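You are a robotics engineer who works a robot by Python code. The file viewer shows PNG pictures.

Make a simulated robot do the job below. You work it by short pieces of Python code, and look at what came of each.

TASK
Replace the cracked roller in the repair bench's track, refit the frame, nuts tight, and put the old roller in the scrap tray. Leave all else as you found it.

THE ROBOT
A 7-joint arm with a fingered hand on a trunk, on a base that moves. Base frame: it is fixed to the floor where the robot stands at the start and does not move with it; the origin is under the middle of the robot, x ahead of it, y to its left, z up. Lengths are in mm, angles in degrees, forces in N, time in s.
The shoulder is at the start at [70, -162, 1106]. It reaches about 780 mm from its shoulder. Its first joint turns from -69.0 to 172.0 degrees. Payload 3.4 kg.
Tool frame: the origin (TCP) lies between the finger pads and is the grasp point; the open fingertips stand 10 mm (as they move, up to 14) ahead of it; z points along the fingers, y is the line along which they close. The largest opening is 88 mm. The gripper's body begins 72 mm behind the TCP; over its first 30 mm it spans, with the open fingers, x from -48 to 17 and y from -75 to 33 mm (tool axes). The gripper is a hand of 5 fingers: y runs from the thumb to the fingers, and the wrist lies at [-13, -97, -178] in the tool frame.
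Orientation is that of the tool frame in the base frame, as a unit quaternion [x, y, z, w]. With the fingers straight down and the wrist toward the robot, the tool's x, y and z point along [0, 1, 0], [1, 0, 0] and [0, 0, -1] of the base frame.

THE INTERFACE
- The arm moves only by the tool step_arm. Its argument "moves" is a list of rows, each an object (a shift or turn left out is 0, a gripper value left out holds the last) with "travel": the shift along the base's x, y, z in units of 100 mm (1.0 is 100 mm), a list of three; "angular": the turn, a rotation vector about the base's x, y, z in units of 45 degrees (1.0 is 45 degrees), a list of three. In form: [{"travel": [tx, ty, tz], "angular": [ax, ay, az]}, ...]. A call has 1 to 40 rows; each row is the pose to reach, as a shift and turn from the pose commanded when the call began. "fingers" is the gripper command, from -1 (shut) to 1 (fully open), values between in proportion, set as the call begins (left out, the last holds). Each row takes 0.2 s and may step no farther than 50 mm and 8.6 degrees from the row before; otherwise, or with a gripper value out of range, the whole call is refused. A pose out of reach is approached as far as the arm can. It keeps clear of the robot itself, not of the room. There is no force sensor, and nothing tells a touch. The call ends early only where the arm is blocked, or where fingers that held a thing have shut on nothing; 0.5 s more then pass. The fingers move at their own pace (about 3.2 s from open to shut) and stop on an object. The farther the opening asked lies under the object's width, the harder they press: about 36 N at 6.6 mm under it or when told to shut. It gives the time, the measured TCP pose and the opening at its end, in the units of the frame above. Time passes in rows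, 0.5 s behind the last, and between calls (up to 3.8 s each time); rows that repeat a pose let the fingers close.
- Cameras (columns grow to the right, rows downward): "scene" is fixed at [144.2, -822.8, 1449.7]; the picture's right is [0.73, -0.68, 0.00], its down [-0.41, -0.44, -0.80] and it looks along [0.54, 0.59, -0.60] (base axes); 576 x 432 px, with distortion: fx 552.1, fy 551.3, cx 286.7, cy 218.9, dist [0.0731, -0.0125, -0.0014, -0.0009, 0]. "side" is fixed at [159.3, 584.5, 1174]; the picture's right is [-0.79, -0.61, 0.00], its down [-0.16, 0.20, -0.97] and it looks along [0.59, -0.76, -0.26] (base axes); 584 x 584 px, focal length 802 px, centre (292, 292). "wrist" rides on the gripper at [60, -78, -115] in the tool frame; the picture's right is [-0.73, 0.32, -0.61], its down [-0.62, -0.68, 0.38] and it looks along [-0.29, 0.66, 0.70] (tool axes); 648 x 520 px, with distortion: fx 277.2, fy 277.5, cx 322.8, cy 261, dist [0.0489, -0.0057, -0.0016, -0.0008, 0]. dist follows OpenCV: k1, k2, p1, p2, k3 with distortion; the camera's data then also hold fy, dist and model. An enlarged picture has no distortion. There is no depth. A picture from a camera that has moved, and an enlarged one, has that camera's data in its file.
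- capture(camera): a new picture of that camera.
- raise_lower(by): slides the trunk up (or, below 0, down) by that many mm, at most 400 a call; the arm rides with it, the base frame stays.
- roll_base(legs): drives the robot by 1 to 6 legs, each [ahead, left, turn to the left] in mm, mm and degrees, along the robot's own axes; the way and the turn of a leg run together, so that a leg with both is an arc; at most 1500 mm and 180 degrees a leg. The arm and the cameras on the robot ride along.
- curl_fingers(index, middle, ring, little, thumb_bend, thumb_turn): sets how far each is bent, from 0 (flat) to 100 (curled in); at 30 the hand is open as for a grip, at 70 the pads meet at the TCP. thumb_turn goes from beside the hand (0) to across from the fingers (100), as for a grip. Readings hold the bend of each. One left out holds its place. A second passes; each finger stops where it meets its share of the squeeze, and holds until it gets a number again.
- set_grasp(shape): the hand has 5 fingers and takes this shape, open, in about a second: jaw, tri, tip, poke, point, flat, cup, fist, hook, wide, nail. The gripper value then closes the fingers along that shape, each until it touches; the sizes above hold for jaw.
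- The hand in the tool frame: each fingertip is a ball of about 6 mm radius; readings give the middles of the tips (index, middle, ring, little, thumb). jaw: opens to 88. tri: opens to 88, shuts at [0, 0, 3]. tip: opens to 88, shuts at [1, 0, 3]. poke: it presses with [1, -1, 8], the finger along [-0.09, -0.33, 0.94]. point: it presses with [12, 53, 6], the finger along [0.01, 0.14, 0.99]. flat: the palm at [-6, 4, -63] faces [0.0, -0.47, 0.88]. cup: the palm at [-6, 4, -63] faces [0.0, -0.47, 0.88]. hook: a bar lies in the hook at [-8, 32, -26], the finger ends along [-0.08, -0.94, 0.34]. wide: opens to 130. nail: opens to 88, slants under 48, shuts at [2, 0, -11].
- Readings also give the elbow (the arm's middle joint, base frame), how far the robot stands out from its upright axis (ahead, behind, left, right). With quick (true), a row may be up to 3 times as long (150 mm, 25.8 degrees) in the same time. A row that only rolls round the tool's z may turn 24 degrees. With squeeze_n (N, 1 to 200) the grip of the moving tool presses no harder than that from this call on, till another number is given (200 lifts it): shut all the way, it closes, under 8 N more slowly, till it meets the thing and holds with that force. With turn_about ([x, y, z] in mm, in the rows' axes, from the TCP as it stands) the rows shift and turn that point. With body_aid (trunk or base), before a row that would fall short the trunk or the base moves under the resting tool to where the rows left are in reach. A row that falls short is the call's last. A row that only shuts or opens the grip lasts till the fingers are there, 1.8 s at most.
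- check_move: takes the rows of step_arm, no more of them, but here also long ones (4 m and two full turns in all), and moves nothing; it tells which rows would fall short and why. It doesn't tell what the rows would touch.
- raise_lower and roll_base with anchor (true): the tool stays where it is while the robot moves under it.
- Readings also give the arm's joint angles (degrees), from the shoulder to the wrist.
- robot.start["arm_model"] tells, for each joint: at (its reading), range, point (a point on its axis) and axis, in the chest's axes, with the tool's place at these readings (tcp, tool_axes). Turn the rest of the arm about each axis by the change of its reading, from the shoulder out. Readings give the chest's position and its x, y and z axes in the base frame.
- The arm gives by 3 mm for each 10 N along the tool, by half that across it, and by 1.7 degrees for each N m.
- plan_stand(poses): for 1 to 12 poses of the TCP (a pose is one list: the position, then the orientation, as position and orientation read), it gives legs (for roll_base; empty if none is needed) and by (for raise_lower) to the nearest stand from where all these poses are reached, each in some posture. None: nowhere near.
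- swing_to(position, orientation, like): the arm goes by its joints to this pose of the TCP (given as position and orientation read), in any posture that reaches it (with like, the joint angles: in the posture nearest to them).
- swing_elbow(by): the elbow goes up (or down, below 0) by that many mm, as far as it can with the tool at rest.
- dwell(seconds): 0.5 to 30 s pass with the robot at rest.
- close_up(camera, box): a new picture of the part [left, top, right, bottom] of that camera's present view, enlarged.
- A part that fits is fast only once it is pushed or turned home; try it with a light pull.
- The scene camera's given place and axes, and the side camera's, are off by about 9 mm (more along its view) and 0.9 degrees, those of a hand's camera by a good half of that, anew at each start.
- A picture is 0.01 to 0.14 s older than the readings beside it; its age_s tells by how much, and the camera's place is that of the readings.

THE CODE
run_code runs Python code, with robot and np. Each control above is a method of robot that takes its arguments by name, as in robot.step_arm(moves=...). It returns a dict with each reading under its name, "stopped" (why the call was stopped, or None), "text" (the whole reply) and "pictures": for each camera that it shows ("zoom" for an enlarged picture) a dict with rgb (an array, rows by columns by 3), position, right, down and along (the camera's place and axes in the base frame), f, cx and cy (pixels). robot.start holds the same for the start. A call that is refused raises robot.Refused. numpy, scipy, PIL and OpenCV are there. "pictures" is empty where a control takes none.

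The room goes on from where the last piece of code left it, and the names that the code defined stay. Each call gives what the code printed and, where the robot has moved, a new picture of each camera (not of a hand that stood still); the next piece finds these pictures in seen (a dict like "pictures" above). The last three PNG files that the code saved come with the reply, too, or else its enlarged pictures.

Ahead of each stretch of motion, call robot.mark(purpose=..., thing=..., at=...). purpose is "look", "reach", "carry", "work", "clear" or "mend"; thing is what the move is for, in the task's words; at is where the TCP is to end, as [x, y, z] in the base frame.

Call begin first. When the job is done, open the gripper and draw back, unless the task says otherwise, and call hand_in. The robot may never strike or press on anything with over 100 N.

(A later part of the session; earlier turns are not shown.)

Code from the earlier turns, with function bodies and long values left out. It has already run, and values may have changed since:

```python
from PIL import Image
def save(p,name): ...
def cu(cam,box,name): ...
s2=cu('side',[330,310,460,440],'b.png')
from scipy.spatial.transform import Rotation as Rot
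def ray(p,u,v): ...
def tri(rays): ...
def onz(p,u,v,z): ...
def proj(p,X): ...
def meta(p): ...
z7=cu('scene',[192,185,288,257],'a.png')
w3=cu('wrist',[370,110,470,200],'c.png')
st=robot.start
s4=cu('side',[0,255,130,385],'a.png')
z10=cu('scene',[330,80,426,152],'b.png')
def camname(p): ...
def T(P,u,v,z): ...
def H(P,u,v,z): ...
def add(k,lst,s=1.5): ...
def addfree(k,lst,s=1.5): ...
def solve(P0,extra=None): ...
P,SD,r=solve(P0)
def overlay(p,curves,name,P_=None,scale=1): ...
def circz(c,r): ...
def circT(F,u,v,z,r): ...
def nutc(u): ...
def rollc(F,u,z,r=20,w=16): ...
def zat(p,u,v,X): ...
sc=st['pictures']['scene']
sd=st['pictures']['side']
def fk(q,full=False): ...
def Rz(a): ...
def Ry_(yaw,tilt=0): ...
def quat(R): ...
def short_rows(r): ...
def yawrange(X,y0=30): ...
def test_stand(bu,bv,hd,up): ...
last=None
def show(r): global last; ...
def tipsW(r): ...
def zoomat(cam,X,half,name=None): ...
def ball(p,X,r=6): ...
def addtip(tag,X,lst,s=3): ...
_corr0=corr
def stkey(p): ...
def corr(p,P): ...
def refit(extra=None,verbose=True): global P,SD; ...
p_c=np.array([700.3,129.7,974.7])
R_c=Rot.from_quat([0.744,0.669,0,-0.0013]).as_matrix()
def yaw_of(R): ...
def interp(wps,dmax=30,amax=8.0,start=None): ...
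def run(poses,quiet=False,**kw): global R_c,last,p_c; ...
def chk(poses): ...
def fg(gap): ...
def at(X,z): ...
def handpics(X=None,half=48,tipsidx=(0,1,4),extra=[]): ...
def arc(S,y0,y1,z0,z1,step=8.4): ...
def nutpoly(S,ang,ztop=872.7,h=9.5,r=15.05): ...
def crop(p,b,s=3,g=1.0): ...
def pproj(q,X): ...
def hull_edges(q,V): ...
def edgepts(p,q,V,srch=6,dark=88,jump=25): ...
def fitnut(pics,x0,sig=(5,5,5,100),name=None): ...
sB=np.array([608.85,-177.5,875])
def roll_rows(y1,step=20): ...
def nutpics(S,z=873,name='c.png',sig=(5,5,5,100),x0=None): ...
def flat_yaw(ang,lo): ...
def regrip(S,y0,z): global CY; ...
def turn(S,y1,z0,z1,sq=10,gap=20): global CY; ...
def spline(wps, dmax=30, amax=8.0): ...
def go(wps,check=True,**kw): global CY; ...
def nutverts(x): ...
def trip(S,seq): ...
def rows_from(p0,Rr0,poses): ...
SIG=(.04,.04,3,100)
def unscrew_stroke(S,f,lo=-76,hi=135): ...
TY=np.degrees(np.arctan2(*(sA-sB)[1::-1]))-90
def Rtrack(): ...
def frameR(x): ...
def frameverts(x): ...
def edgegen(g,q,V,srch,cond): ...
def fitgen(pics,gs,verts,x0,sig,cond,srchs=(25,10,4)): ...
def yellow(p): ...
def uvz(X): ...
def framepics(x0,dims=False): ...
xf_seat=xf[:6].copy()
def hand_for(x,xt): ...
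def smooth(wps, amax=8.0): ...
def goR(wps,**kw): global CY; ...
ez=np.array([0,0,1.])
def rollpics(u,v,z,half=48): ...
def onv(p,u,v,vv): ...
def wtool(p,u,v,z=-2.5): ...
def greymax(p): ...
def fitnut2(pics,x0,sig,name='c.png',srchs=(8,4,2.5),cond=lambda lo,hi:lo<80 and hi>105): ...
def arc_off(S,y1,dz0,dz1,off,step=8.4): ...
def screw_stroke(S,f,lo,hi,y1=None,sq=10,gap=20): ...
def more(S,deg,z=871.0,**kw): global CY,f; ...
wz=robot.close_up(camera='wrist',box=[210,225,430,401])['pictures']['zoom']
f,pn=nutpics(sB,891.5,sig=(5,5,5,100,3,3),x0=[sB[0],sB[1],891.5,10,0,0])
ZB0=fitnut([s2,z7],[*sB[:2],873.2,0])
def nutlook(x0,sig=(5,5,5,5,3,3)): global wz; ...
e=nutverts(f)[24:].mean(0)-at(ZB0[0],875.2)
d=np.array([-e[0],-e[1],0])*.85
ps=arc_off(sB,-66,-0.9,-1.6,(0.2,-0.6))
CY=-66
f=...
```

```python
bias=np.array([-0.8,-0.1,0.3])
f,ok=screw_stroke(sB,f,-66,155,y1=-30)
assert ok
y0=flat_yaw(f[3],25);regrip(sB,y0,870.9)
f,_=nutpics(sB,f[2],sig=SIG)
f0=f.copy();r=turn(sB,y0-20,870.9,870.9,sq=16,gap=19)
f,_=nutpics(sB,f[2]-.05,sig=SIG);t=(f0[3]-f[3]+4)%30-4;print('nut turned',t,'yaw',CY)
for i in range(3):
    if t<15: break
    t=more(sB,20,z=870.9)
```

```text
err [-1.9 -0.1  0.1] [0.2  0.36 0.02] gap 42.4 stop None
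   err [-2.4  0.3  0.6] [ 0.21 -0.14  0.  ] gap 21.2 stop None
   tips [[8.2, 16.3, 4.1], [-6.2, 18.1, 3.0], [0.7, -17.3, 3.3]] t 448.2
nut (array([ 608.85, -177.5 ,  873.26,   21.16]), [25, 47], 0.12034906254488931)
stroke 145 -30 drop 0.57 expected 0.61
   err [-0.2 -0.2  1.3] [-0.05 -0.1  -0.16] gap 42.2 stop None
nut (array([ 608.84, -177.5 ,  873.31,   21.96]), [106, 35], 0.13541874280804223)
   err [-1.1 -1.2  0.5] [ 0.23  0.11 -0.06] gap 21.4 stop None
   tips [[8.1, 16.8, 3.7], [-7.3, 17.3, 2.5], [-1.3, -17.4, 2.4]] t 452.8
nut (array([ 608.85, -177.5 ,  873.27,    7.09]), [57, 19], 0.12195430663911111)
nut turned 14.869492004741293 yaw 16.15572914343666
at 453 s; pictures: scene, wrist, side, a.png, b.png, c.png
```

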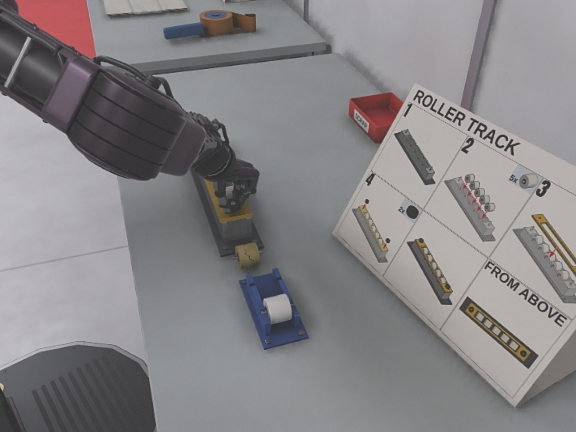

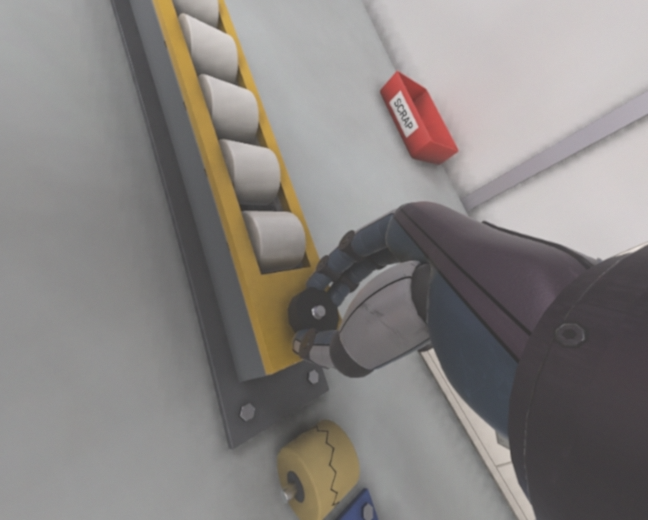

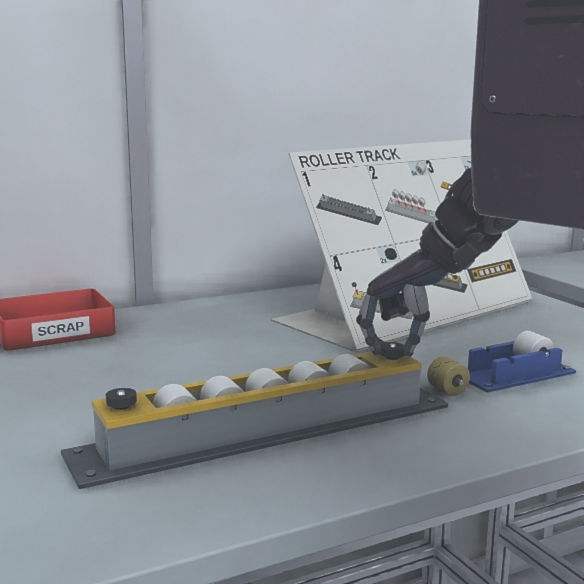

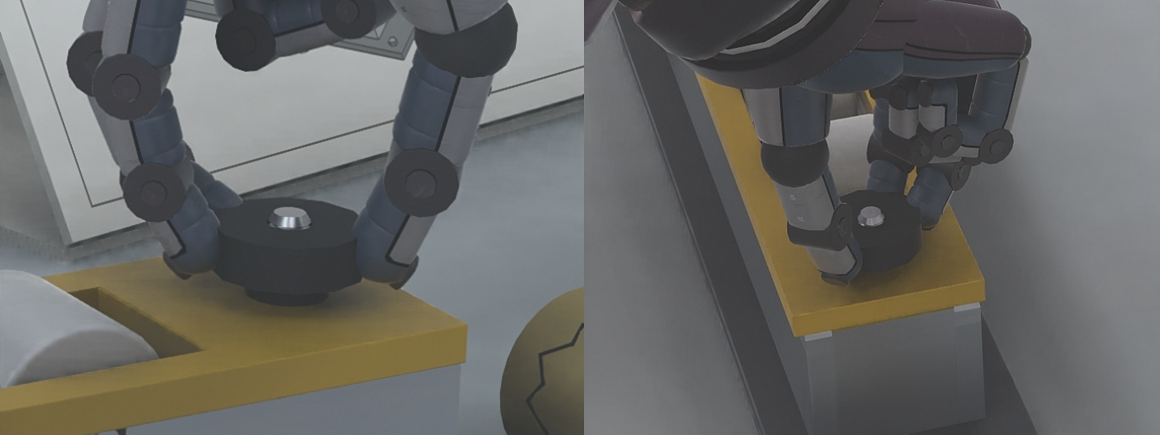

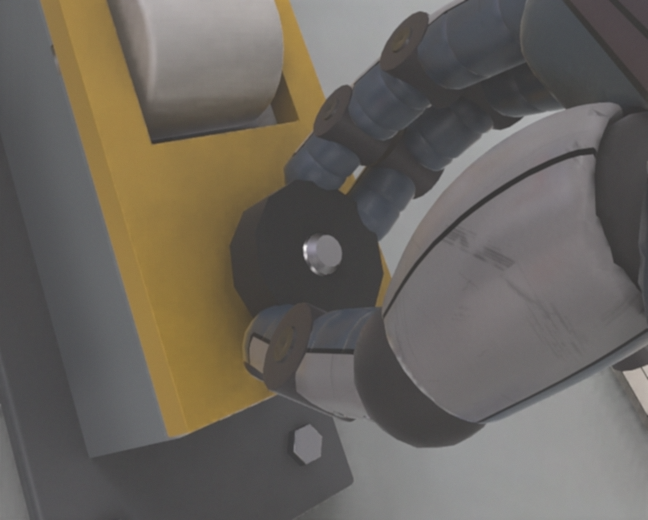

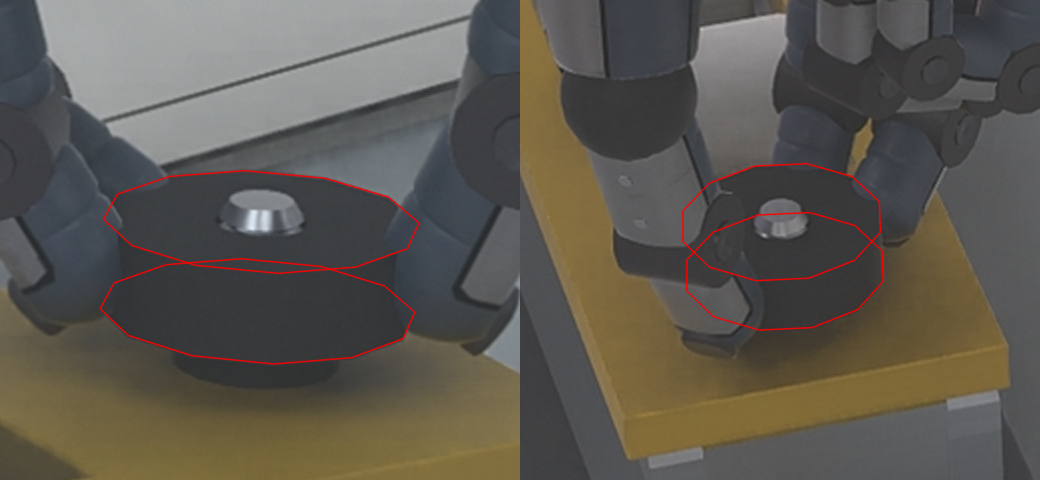

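```python
for i in range(3):
    t=more(sB,20,z=870.9)
    if t<11: break
```

```text
err [-1.1 -0.8  0.3] [ 0.15 -0.49  0.2 ] gap 21.3 stop None
   tips [[7.4, 16.9, 3.0], [-8.7, 15.9, 3.3], [-1.3, -17.4, 2.4]] yaw -3.844270856563341
nut (array([ 608.85, -177.5 ,  873.2 ,   17.67]), [64, 38], 0.13085892167252666)
hand 20 nut turned 19.41884648277654
   err [-0.5  1.5  0.1] [-0.19 -0.13  0.02] gap 21.3 stop None
   tips [[7.4, 16.9, 3.0], [-8.7, 15.9, 3.3], [-1.3, -17.4, 2.4]] yaw -23.84427085656334
nut (array([ 608.85, -177.5 ,  873.09,   27.25]), [26, 47], 0.16915329729206974)
hand 20 nut turned 20.423331021832727
   err [-1.8  1.8  1.4] [ 0.13 -0.32  0.51] gap 21.3 stop None
   tips [[7.3, 15.3, 2.9], [-7.2, 17.2, 2.0], [-2.9, -16.2, 2.1]] yaw -43.84427085656334
nut (array([ 608.85, -177.5 ,  873.02,   13.11]), [46, 36], 0.21072607550340194)
hand 20 nut turned 14.136624508192476
at 457 s; pictures: scene, wrist, side, a.png, b.png, c.png
```

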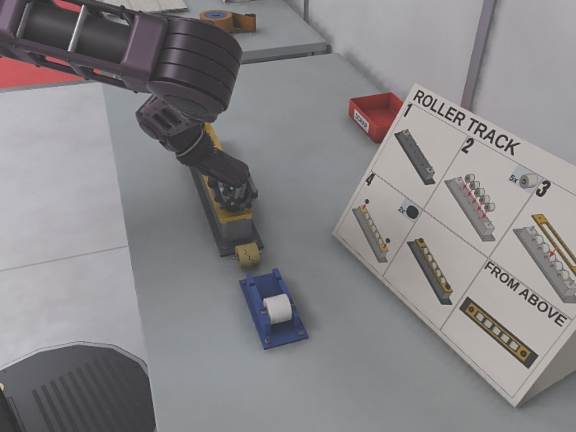

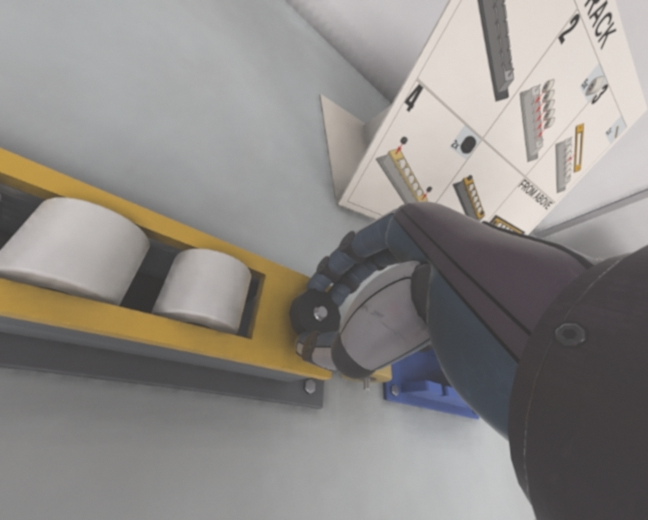

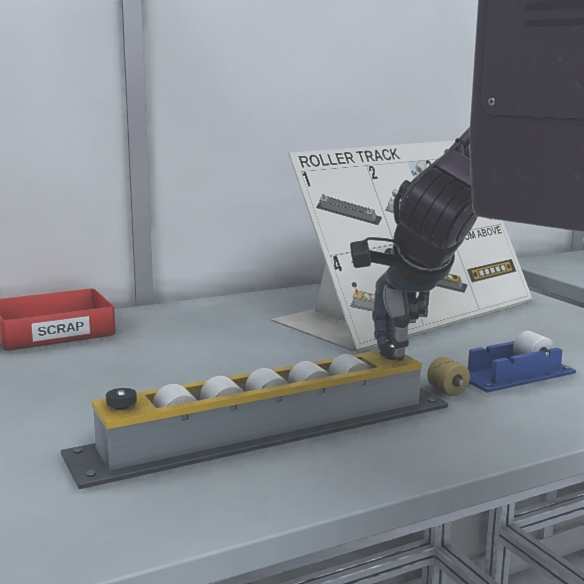

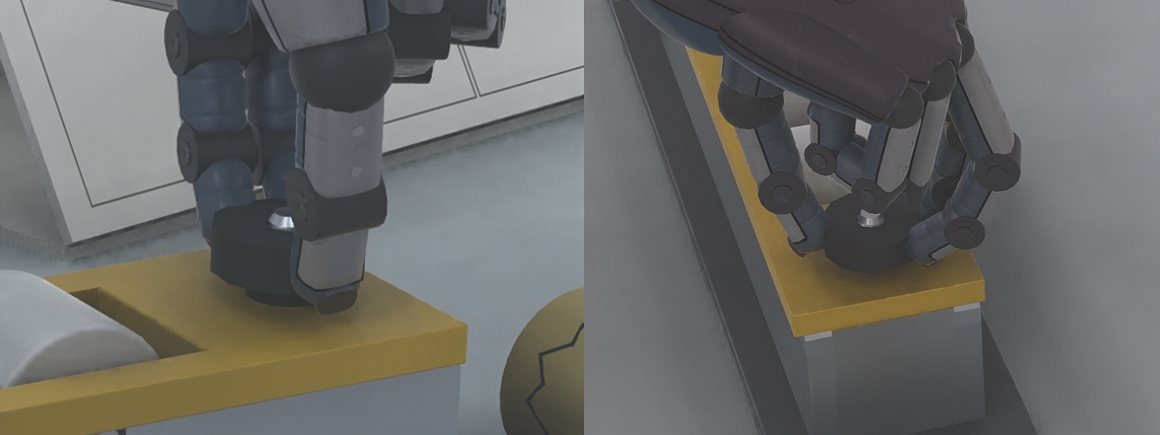

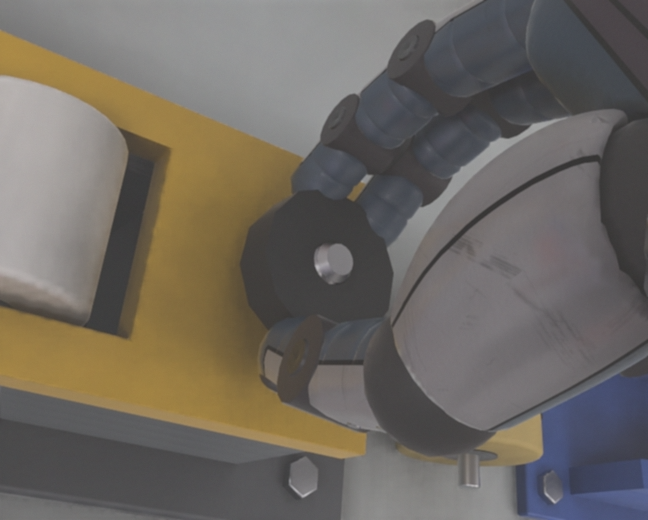

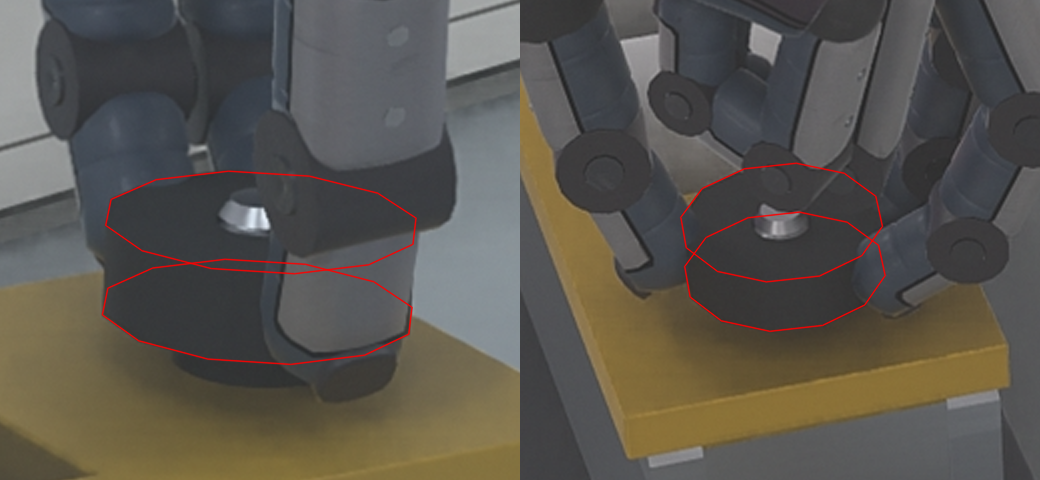

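```python
t=more(sB,12,z=870.9)
```

```text
err [-1.9  1.5  1.4] [ 0.29 -0.15  0.65] gap 21.7 stop None
   tips [[7.3, 15.3, 2.9], [-7.3, 16.9, 2.6], [-1.7, -17.8, 2.1]] yaw -55.84427085656334
nut (array([ 608.85, -177.5 ,  873.07,    3.9 ]), [114, 37], 0.17735894703849908)
hand 12 nut turned 9.216334338843424
at 458 s; pictures: scene, wrist, side, a.png, b.png, c.png
```

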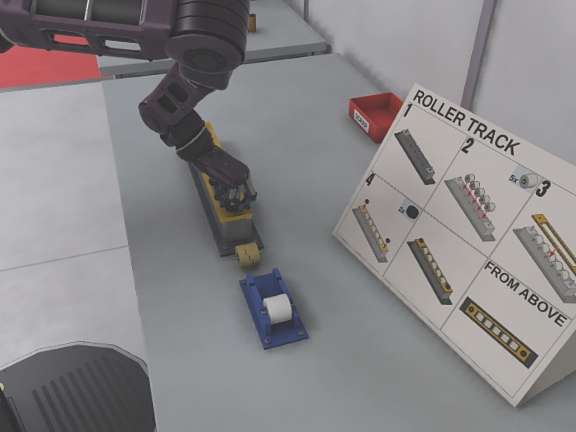

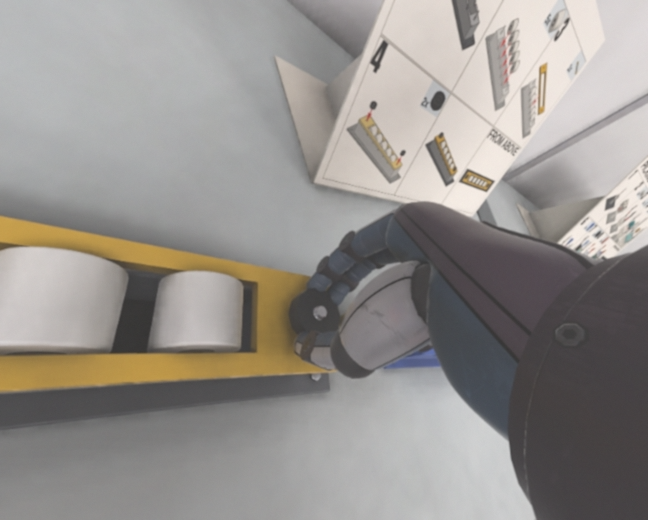

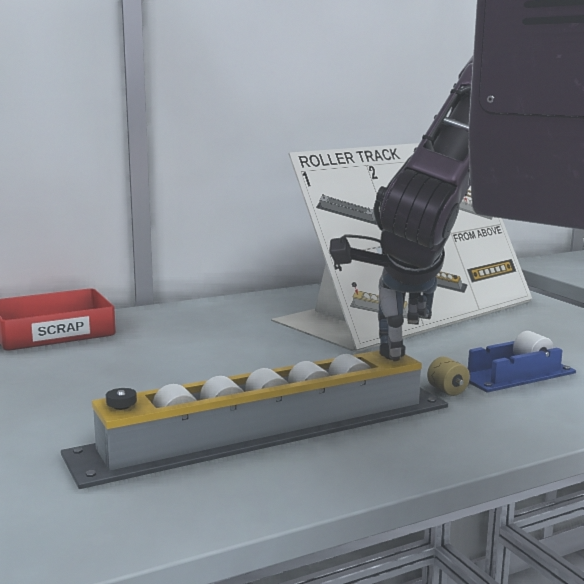

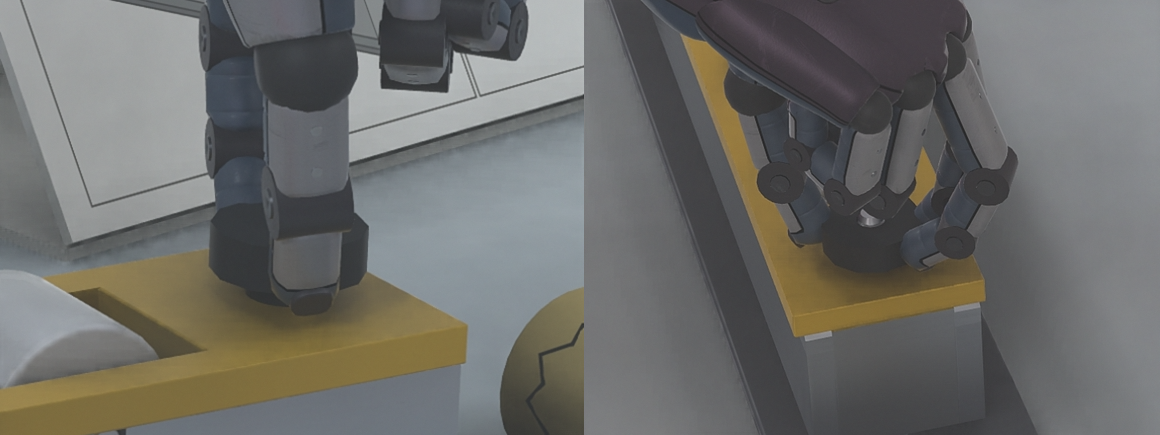

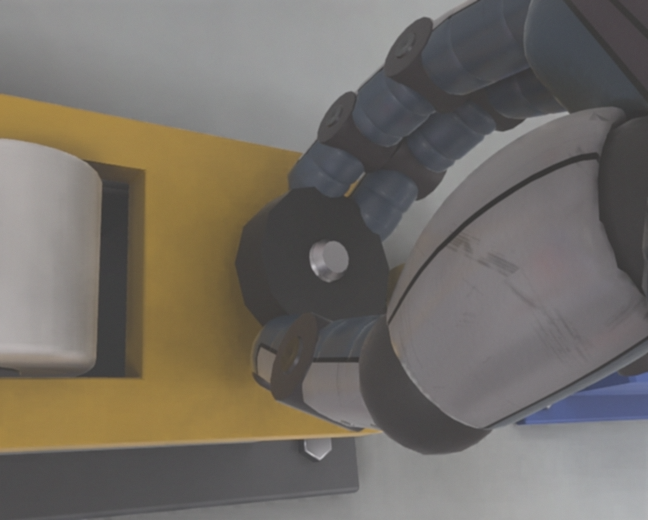

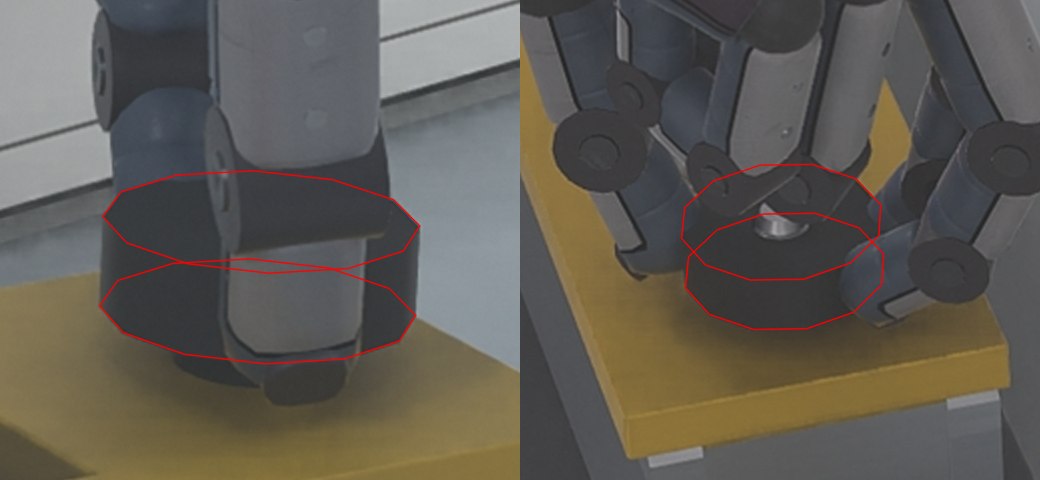

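```python
robot.mark(purpose='clear',thing='second nut',at=at(sB,870.9).tolist())
r=run([(p_c,R_c)],quiet=True,fingers=fg(46))
f,_=nutpics(sB,873.1,sig=SIG)
def rollverts(x):
    a=np.radians(np.arange(0,360,7.5));V=np.vstack([np.stack([rr*np.cos(a),0*a+s*w,rr*np.sin(a)],1) for s in (1,-1) for rr,w in ((20,15),(19,16))])
    return V@(Rtrack()@Rz(x[3])).T+x[:3]
po=[zoomat('side',T(P,-247,3,821),48),zoomat('scene',T(P,-247,3,821),48)]
xo,n,e=fitgen(po,[yellow(p) for p in po],rollverts,[*T(P,-247,3,821),0],[10,10,2,10],lambda lo,hi:lo<-20 and hi>-10,srchs=(20,8,3))
print(xo,uvz(xo),n,e)
V=rollverts(xo);cs=[V[:48],V[96:144]]
Image.fromarray(np.hstack([overlay(po[0],cs,None)[70:505],overlay(po[1],cs,None)])).save('b.png')
```

```text
err [-1.9  1.4  1.6] [0.11 0.03 0.29] gap 46.4 stop None
nut (array([ 608.85, -177.5 ,  873.16,    4.63]), [119, 69], 0.15958406792708502)
[ 575.34 -256.38  821.07    0.38] [-245.73    2.41  821.07] [136, 85] 0.29328631769931235
at 460 s; pictures: scene, wrist, side, a.png, c.png, b.png
```

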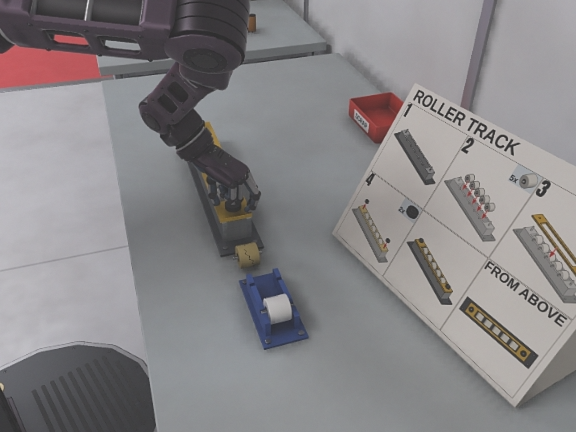

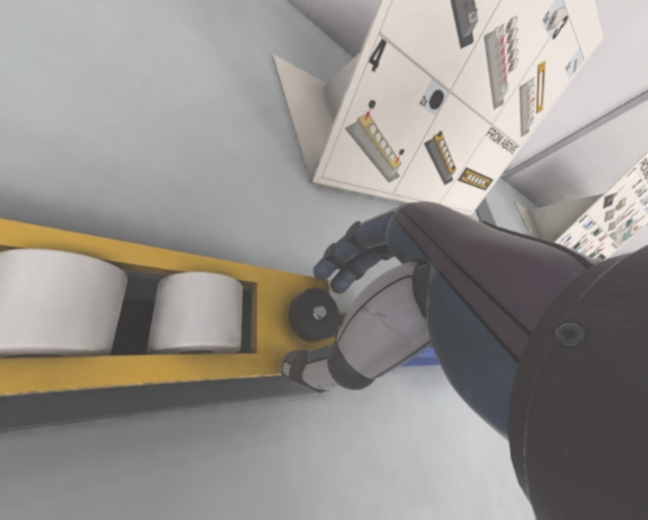

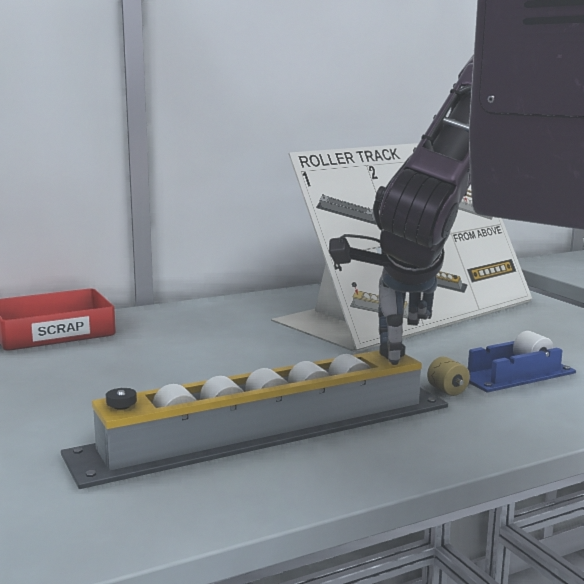

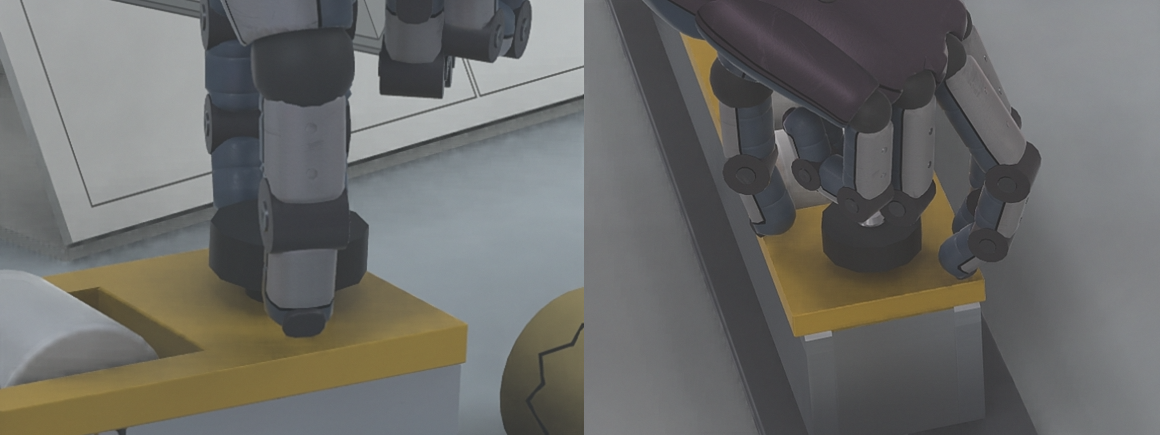

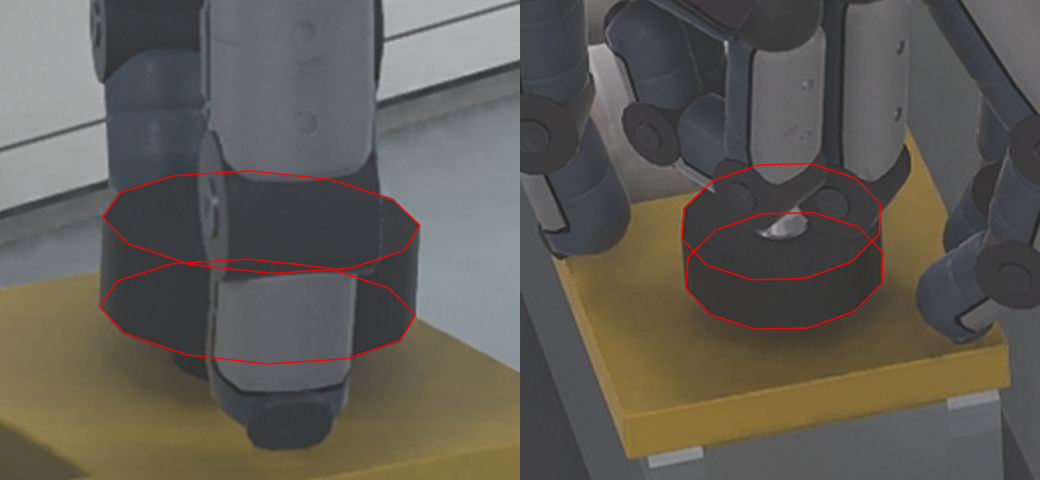

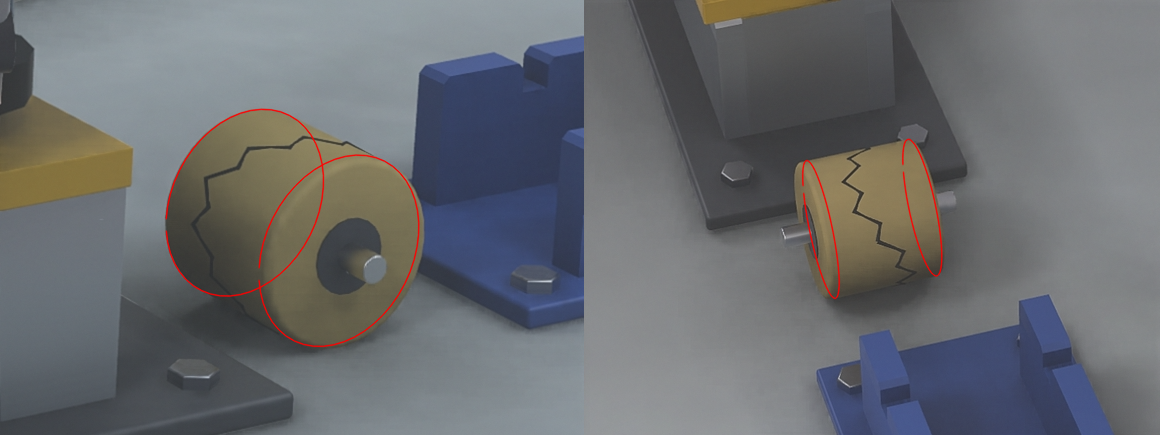

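```python
def wcam(pos,yaw):
    R=Ry_(yaw);q=meta(st['pictures']['wrist']);Rr=np.array([-0.7262,0.3217,-0.6074]);Al=np.array([-0.2915,0.656,0.6962])
    q.update(position=np.array(pos)+R@[60.9,-79.2,-115],right=R@Rr,along=R@Al,down=R@np.cross(Al,Rr));return _corr0(q,P)
B0=np.array([244,104,0.]);Rb=Rz(6)
L=[]
for nm,c,px in [('B left',wcam([608.8,-177.5,872.3],147),[(268,147),(362,0)]),('B right',wcam([608.8,-177.5,872.3],147),[(348,207),(588,0)]),('A right',wcam([742.3,113.5,873],134),[(196,108),(235,0)]),('A right2',wcam([741.2,114.8,890.7],120),[(110,107),(115,0)])]:
    for u,v in px:
        o,d=ray(c,u,v);o=Rb@(o-B0);d=Rb@d
        print(nm,[ (o+d*(x-o[0])/d[0]).round(0).tolist() for x in (0,-100,-200)])
TR={}
for nm,l in dict(tNL=[(s4,12,293),(z10,120,113),(w3,196,98)],tNR=[(s4,511,231),(z10,284,283),(w3,389,401)],tFL=[(z10,368,76),(w3,291,91)],tFR=[(s4,422,150),(w3,464,366)]).items():
    TR[nm]=tri([ray(corr(p,P),u,v) for p,u,v in l])[0];print(nm,TR[nm],uvz(TR[nm]))
for u,v in [(103,82),(157,430),(334,235)]: print('edge/sign',uvz(onz(corr(sc,P),u,v,801)))
print('sign back foot',uvz(onz(corr(sd,P),272,319,801)),'top',uvz(tri([ray(corr(sc,P),416,83),ray(corr(sd,P),290,152)])[0]))
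w0=corr(st['pictures']['wrist'],P);print('leg',uvz(onz(w0,70,226,0)))
print('base',uvz(B0));print(last['text'])
cu('scene',[0,300,180,432],'a.png');cu('side',[400,0,584,260],'b.png')
```

```text
B left [[0.0, -176.0, 645.0], [-100.0, -140.0, 565.0], [-200.0, -105.0, 485.0]]
B left [[0.0, -180.0, 902.0], [-100.0, -145.0, 880.0], [-200.0, -110.0, 859.0]]
B right [[-0.0, 71.0, 596.0], [-100.0, 163.0, 504.0], [-200.0, 255.0, 413.0]]
B right [[-0.0, 51.0, 1062.0], [-100.0, 138.0, 1077.0], [-200.0, 226.0, 1092.0]]
A right [[0.0, 119.0, 564.0], [-100.0, 149.0, 481.0], [-200.0, 179.0, 398.0]]
A right [[0.0, 121.0, 768.0], [-100.0, 151.0, 725.0], [-200.0, 182.0, 681.0]]
A right2 [[0.0, 112.0, 518.0], [-100.0, 142.0, 417.0], [-200.0, 173.0, 317.0]]
A right2 [[0.0, 108.0, 703.0], [-100.0, 138.0, 640.0], [-200.0, 168.0, 577.0]]
tNL [1120.86    2.5   847.61] [216.94 390.43 847.61]
tNR [1056.68 -138.63  847.48] [ 61.89 390.9  847.48]
tFL [1226.33  -43.59  847.05] [218.99 505.5  847.05]
tFR [1160.82 -186.09  847.03] [ 62.15 505.34 847.03]
edge/sign [ 608.51 -184.08  801.  ]
edge/sign [-513.49 -189.13  801.  ]
edge/sign [-218.    174.21  801.  ]
sign back foot [-184.83  369.15  801.  ] top [-188.08  315.85 1067.55]
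leg [ 565.9  -130.92    0.  ]
base [ -56.21 -448.97    0.  ]
t: 459.6
position: [607.8, -176.0, 872.2]
orientation: [0.955, 0.296, 0.0, -0.001]
finger_gap: 46.4
shape: tri
bend: [49.0, 49.0, 96.0, 98.0, 50.0, 100.0]
fingertips: [[7.3, 29.3, 2.9], [-7.9, 29.0, 3.4], [-21.2, -5.0, -48.3], [-30.5, -5.9, -54.0], [-0.7, -30.3, 1.7]]
joint angles: [92.1, 43.9, -142.6, 124.8, 34.2, -80.7, 152.5]
elbow: [508.6, -287.4, 1234.0]
joints allow a turn about the tool's z of: [30.0, -90.0]
trunk travel left (down, up): [-732.0, 208.0]
robot x, y, heading: [241.8, 104.3, -6.0]
stands out: [435.0, 261.0, 261.0, 440.0]
chest position: [244.7, 103.6, 1247.6]
chest axes: [[0.9946, -0.1041, -0.0006], [0.1041, 0.9946, 0.0018], [0.0005, -0.0018, 1.0]]
at 460 s; pictures: a.png, b.png
```

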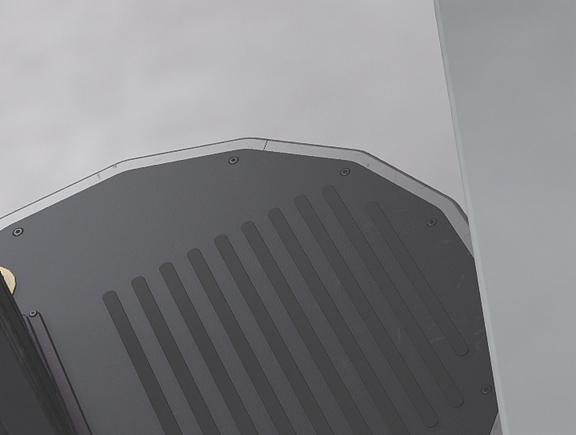

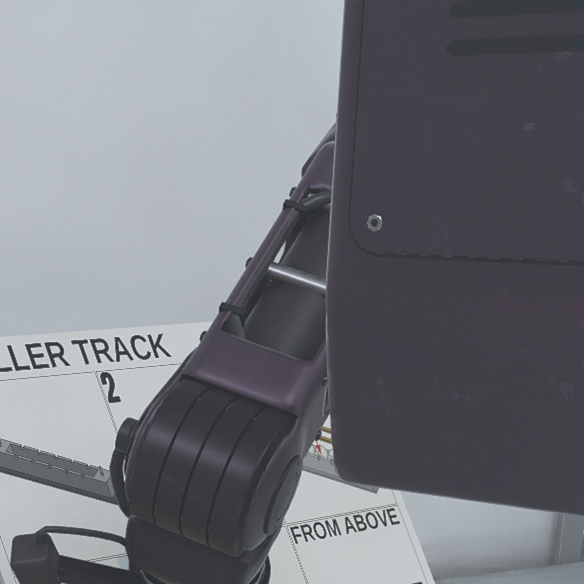

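```python
bias=np.array([-0.9,0.5,0.0])
pk=xo[:3].copy()
robot.mark(purpose='reach',thing='old roller',at=at(pk,836).tolist())
r=go([(at(sB,892),CY+5,10),(T(P,-215,1,895),TY-8,22),(at(pk,865),TY,18),(at(pk,836.2),TY,8)],quiet=True)
r=run([(p_c,R_c)],fingers=fg(22),squeeze_n=12)
assert 25<r['finger_gap']<34
tc=T(P,137,447,0)
robot.mark(purpose='carry',thing='old roller',at=at(tc,840).tolist())
r=go([(at(pk,852),TY,7),(T(P,-245,15,905),TY,22),(T(P,-215,45,935),TY,22)])
dB=Rtrack()@np.array([200,-214,0.]);leg=Rz(6)@dB;print(dB,leg)
chk([(at(tc,930)-dB,Ry_(TY+10)),(at(tc,838)-dB,Ry_(TY+10)),(at(T(P,137,470,0),838)-dB,Ry_(TY+10))])
n3=robot.close_up(camera='side',box=[330,310,460,440])['pictures']['zoom'];n4=robot.close_up(camera='scene',box=[192,185,288,257])['pictures']['zoom']
print(fitnut([n3,n4],[*sB[:2],873.2,0],SIG),fitnut([s2,z7],[*sB[:2],873.2,0],SIG))
xf,_=framepics(xf_seat)
Image.fromarray(np.vstack([np.hstack([crop(p,(200,125,360,245),g=.6) for p in (s2,n3)]),np.hstack([crop(p,(166,65,326,185),g=.6) for p in (z7,n4)])])).save('c.png')
```

```text
every row is in reach
   err [-1.8  0.5  0.1] [ 0.06 -0.1  -0.03] gap 46.3 stop None
t 463.6 stop None pos [574.4, -256.5, 836.3] yaw -24.7 zax [ 0.  0. -1.] gap 29.1 bend [56.0, 56.0, 98.0, 100.0, 57.0, 100.0]
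   tips [[6.7, 20.9, 3.1], [-7.0, 20.3, 2.9], [-20.9, -6.5, -50.5], [-30.0, -5.7, -56.2], [-0.1, -19.4, 2.5]] q [77.0, 74.6, -131.7, 120.2, 3.4, -52.8, 112.8] chest [243.5, 101.9, 1244.9]
   err [-1.8  0.4  0.1] [ 0.06 -0.1  -0.12] gap 29.1 stop None
every row is in reach
t 465.7 stop None pos [625.3, -244.4, 936.8] yaw -24.7 zax [ 0.  0. -1.] gap 29.7 bend [56.0, 57.0, 100.0, 100.0, 57.0, 100.0]
   tips [[6.7, 20.9, 3.1], [-7.0, 20.3, 2.9], [-21.1, -3.9, -54.6], [-30.8, -4.9, -59.5], [0.5, -21.0, 1.9]] q [86.0, 78.3, -116.4, 126.8, 29.1, -60.7, 90.2] chest [244.2, 102.5, 1246.7]
   err [-2.5  2.3  1.8] [ 0.    0.   -0.03] gap 29.7 stop None
[277.88  92.63   0.  ] [266.67 121.17   0.  ]
every row is in reach
(array([ 608.84, -177.5 ,  873.12,    5.11]), [89, 112], 0.21962003813104047) (array([ 608.85, -177.5 ,  873.19,    6.25]), [128, 119], 0.2106379846566213)
frame [675.56 -31.38 859.12  -0.12  -0.02  -0.18] [273, 251, 117, 253] 0.12 uvz [  0.56  -0.25 859.12] holes(bottom) [array([160.57,   0.1 , 851.19]), array([-159.43,   -0.54,  851.05])]
at 466 s; pictures: scene, wrist, side, a.png, b.png, c.png
```

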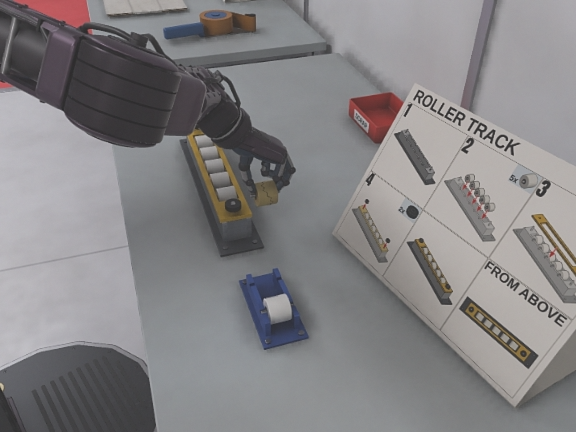

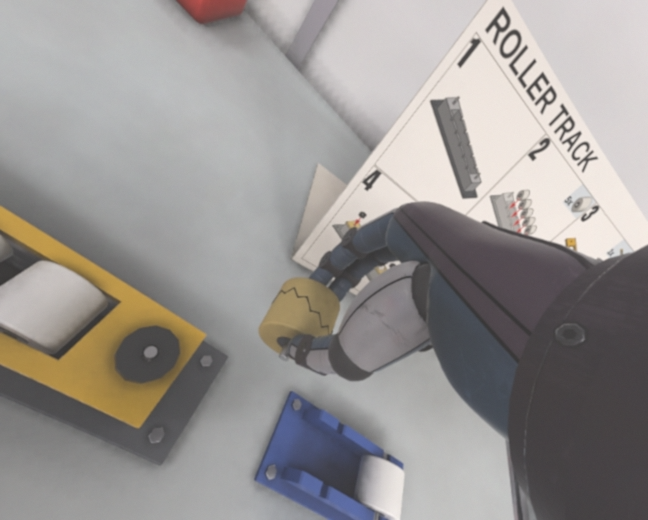

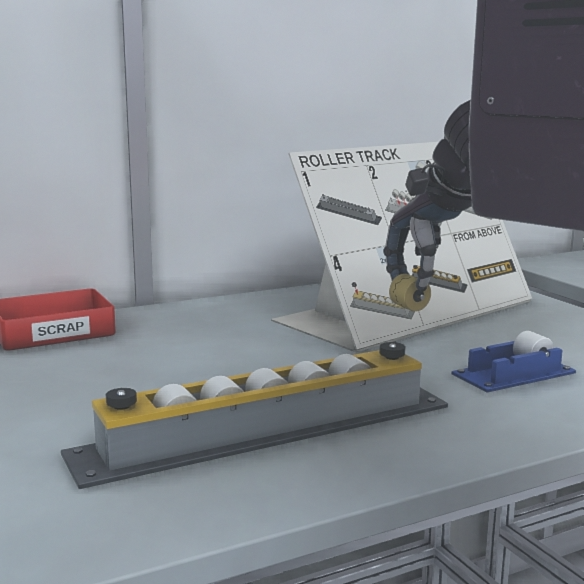

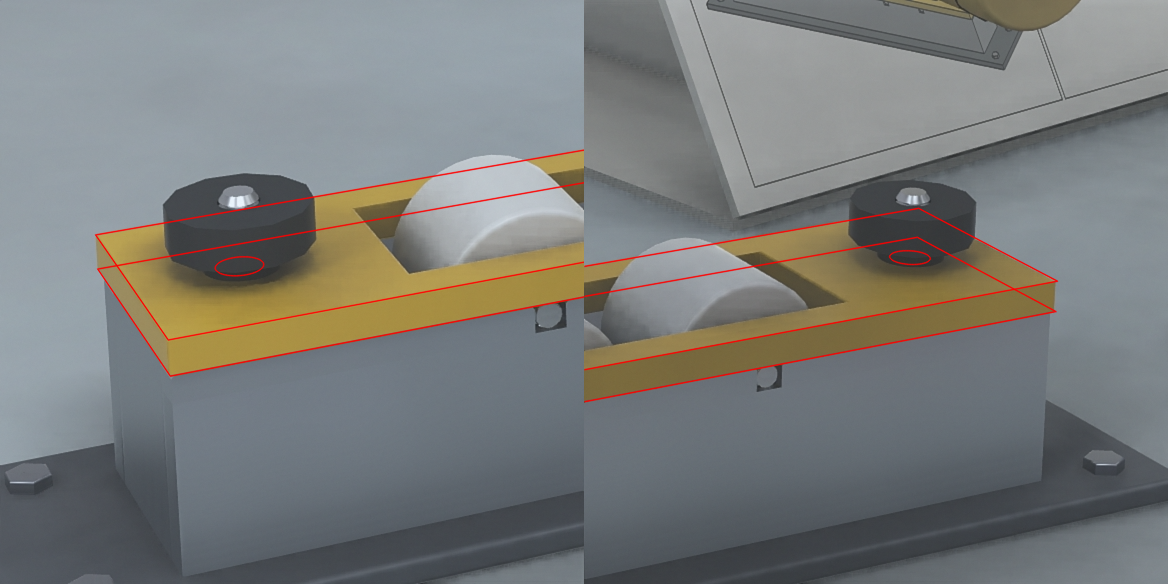

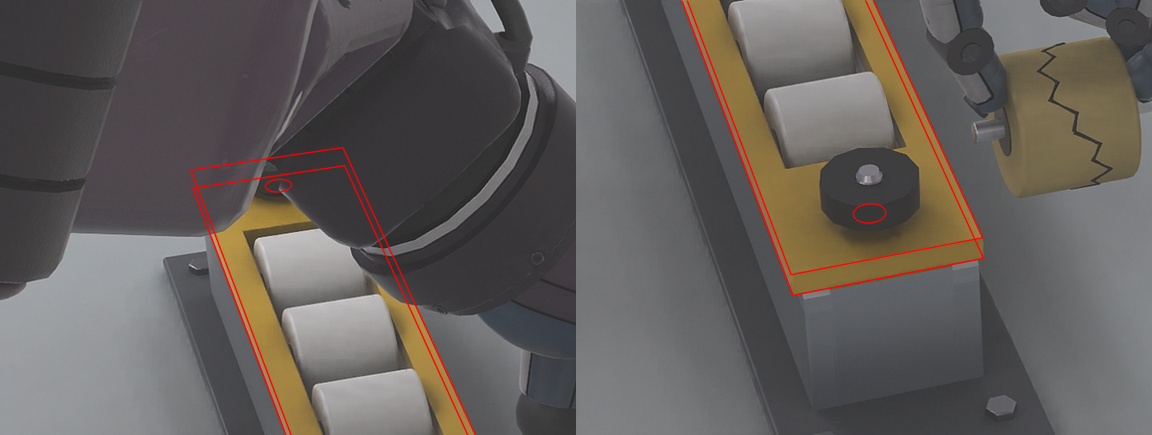

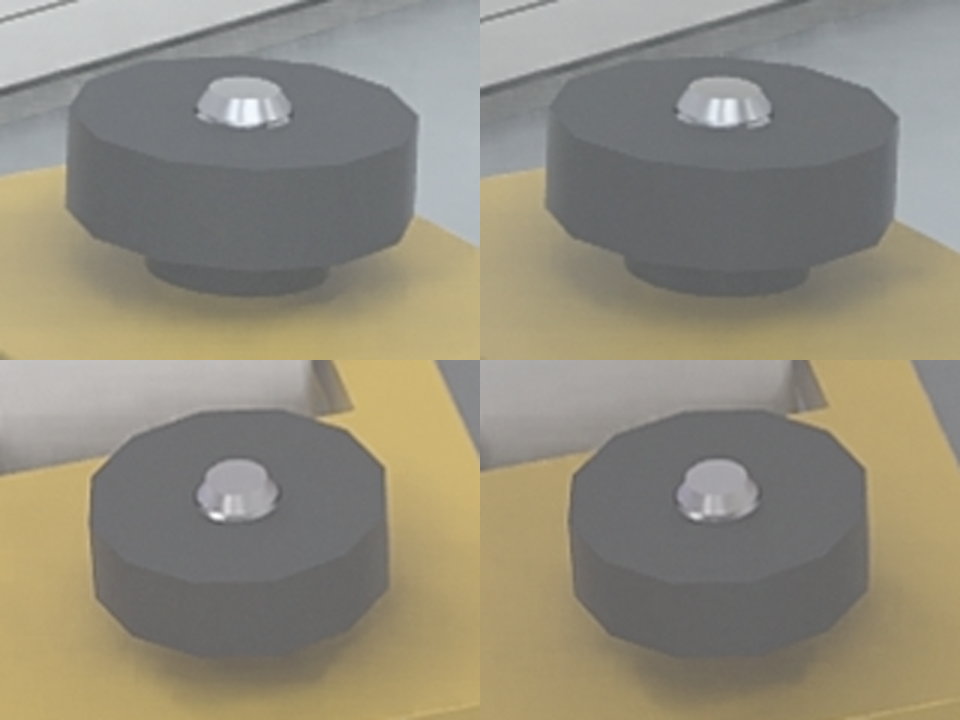

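```python
print('elbow',uvz(last['elbow']),last['elbow'])
r=show(robot.roll_base(legs=[[262,132,0]]));print(r['text'])
assert not r['stopped']
p_c=np.array(r['position']);R_c=Rot.from_quat(r['orientation']).as_matrix();CY=yaw_of(R_c);bias=np.zeros(3)
print('base',uvz([*r['chest position']]),'tcp',uvz(p_c))
r=go([(T(P,115,425,925),TY+8),(at(tc,895),TY+10,15)])
rim=np.array([TR[k] for k in ('tNL','tNR','tFR','tFL','tNL')])
ph=handpics(X=at(tc,860),half=60,extra=[rim])
```

```text
elbow [-441.07 -152.74 1224.2 ] [352.9, -369.3, 1224.2]
t 467.8 stop None pos [898.1, -143.8, 936.2] yaw -24.7 zax [ 0.  0. -1.] gap 29.7 bend [56.0, 57.0, 100.0, 100.0, 57.0, 100.0]
   tips [[6.7, 20.9, 3.1], [-7.0, 20.3, 2.9], [-21.1, -3.9, -54.6], [-30.8, -4.9, -59.5], [0.5, -21.0, 1.9]] q [85.9, 78.4, -116.4, 126.8, 29.0, -60.6, 90.4] chest [516.9, 204.0, 1246.0]
t: 467.8
position: [898.1, -143.8, 936.2]
orientation: [0.842, 0.54, 0.001, 0.0]
finger_gap: 29.7
shape: tri
bend: [56.0, 57.0, 100.0, 100.0, 57.0, 100.0]
fingertips: [[6.7, 20.9, 3.1], [-7.0, 20.3, 2.9], [-21.1, -3.9, -54.6], [-30.8, -4.9, -59.5], [0.5, -21.0, 1.9]]
joint angles: [85.9, 78.4, -116.4, 126.8, 29.0, -60.6, 90.4]
elbow: [625.0, -264.2, 1225.8]
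trunk travel left (down, up): [-732.0, 208.0]
robot x, y, heading: [520.7, 206.2, -6.1]
stands out: [464.0, 261.0, 261.0, 531.0]
chest position: [516.9, 204.0, 1246.0]
chest axes: [[0.9947, -0.1027, 0.0011], [0.1027, 0.9947, 0.003], [-0.0014, -0.0028, 1.0]]
base [ 148.42 -242.56 1246.  ] tcp [ -8.89 248.9  936.2 ]
every row is in reach
t 470.4 stop None pos [1142.3, -93.4, 893.4] yaw -14.4 zax [-0.01 -0.   -1.  ] gap 29.1 bend [56.0, 56.0, 100.0, 100.0, 56.0, 100.0]
   tips [[8.2, 20.6, 2.7], [-7.7, 21.5, 2.7], [-21.1, -3.9, -54.6], [-30.8, -4.9, -59.5], [0.5, -21.0, 1.9]] q [81.0, 34.4, -112.6, 62.6, 59.7, -37.0, 61.3] chest [519.2, 205.5, 1245.5]
   err [ 3.3  0.3 -1.6] [-0.03  0.41  0.25] gap 29.1 stop None
at 470 s; pictures: scene, wrist, side, a.png, b.png, c.png
```

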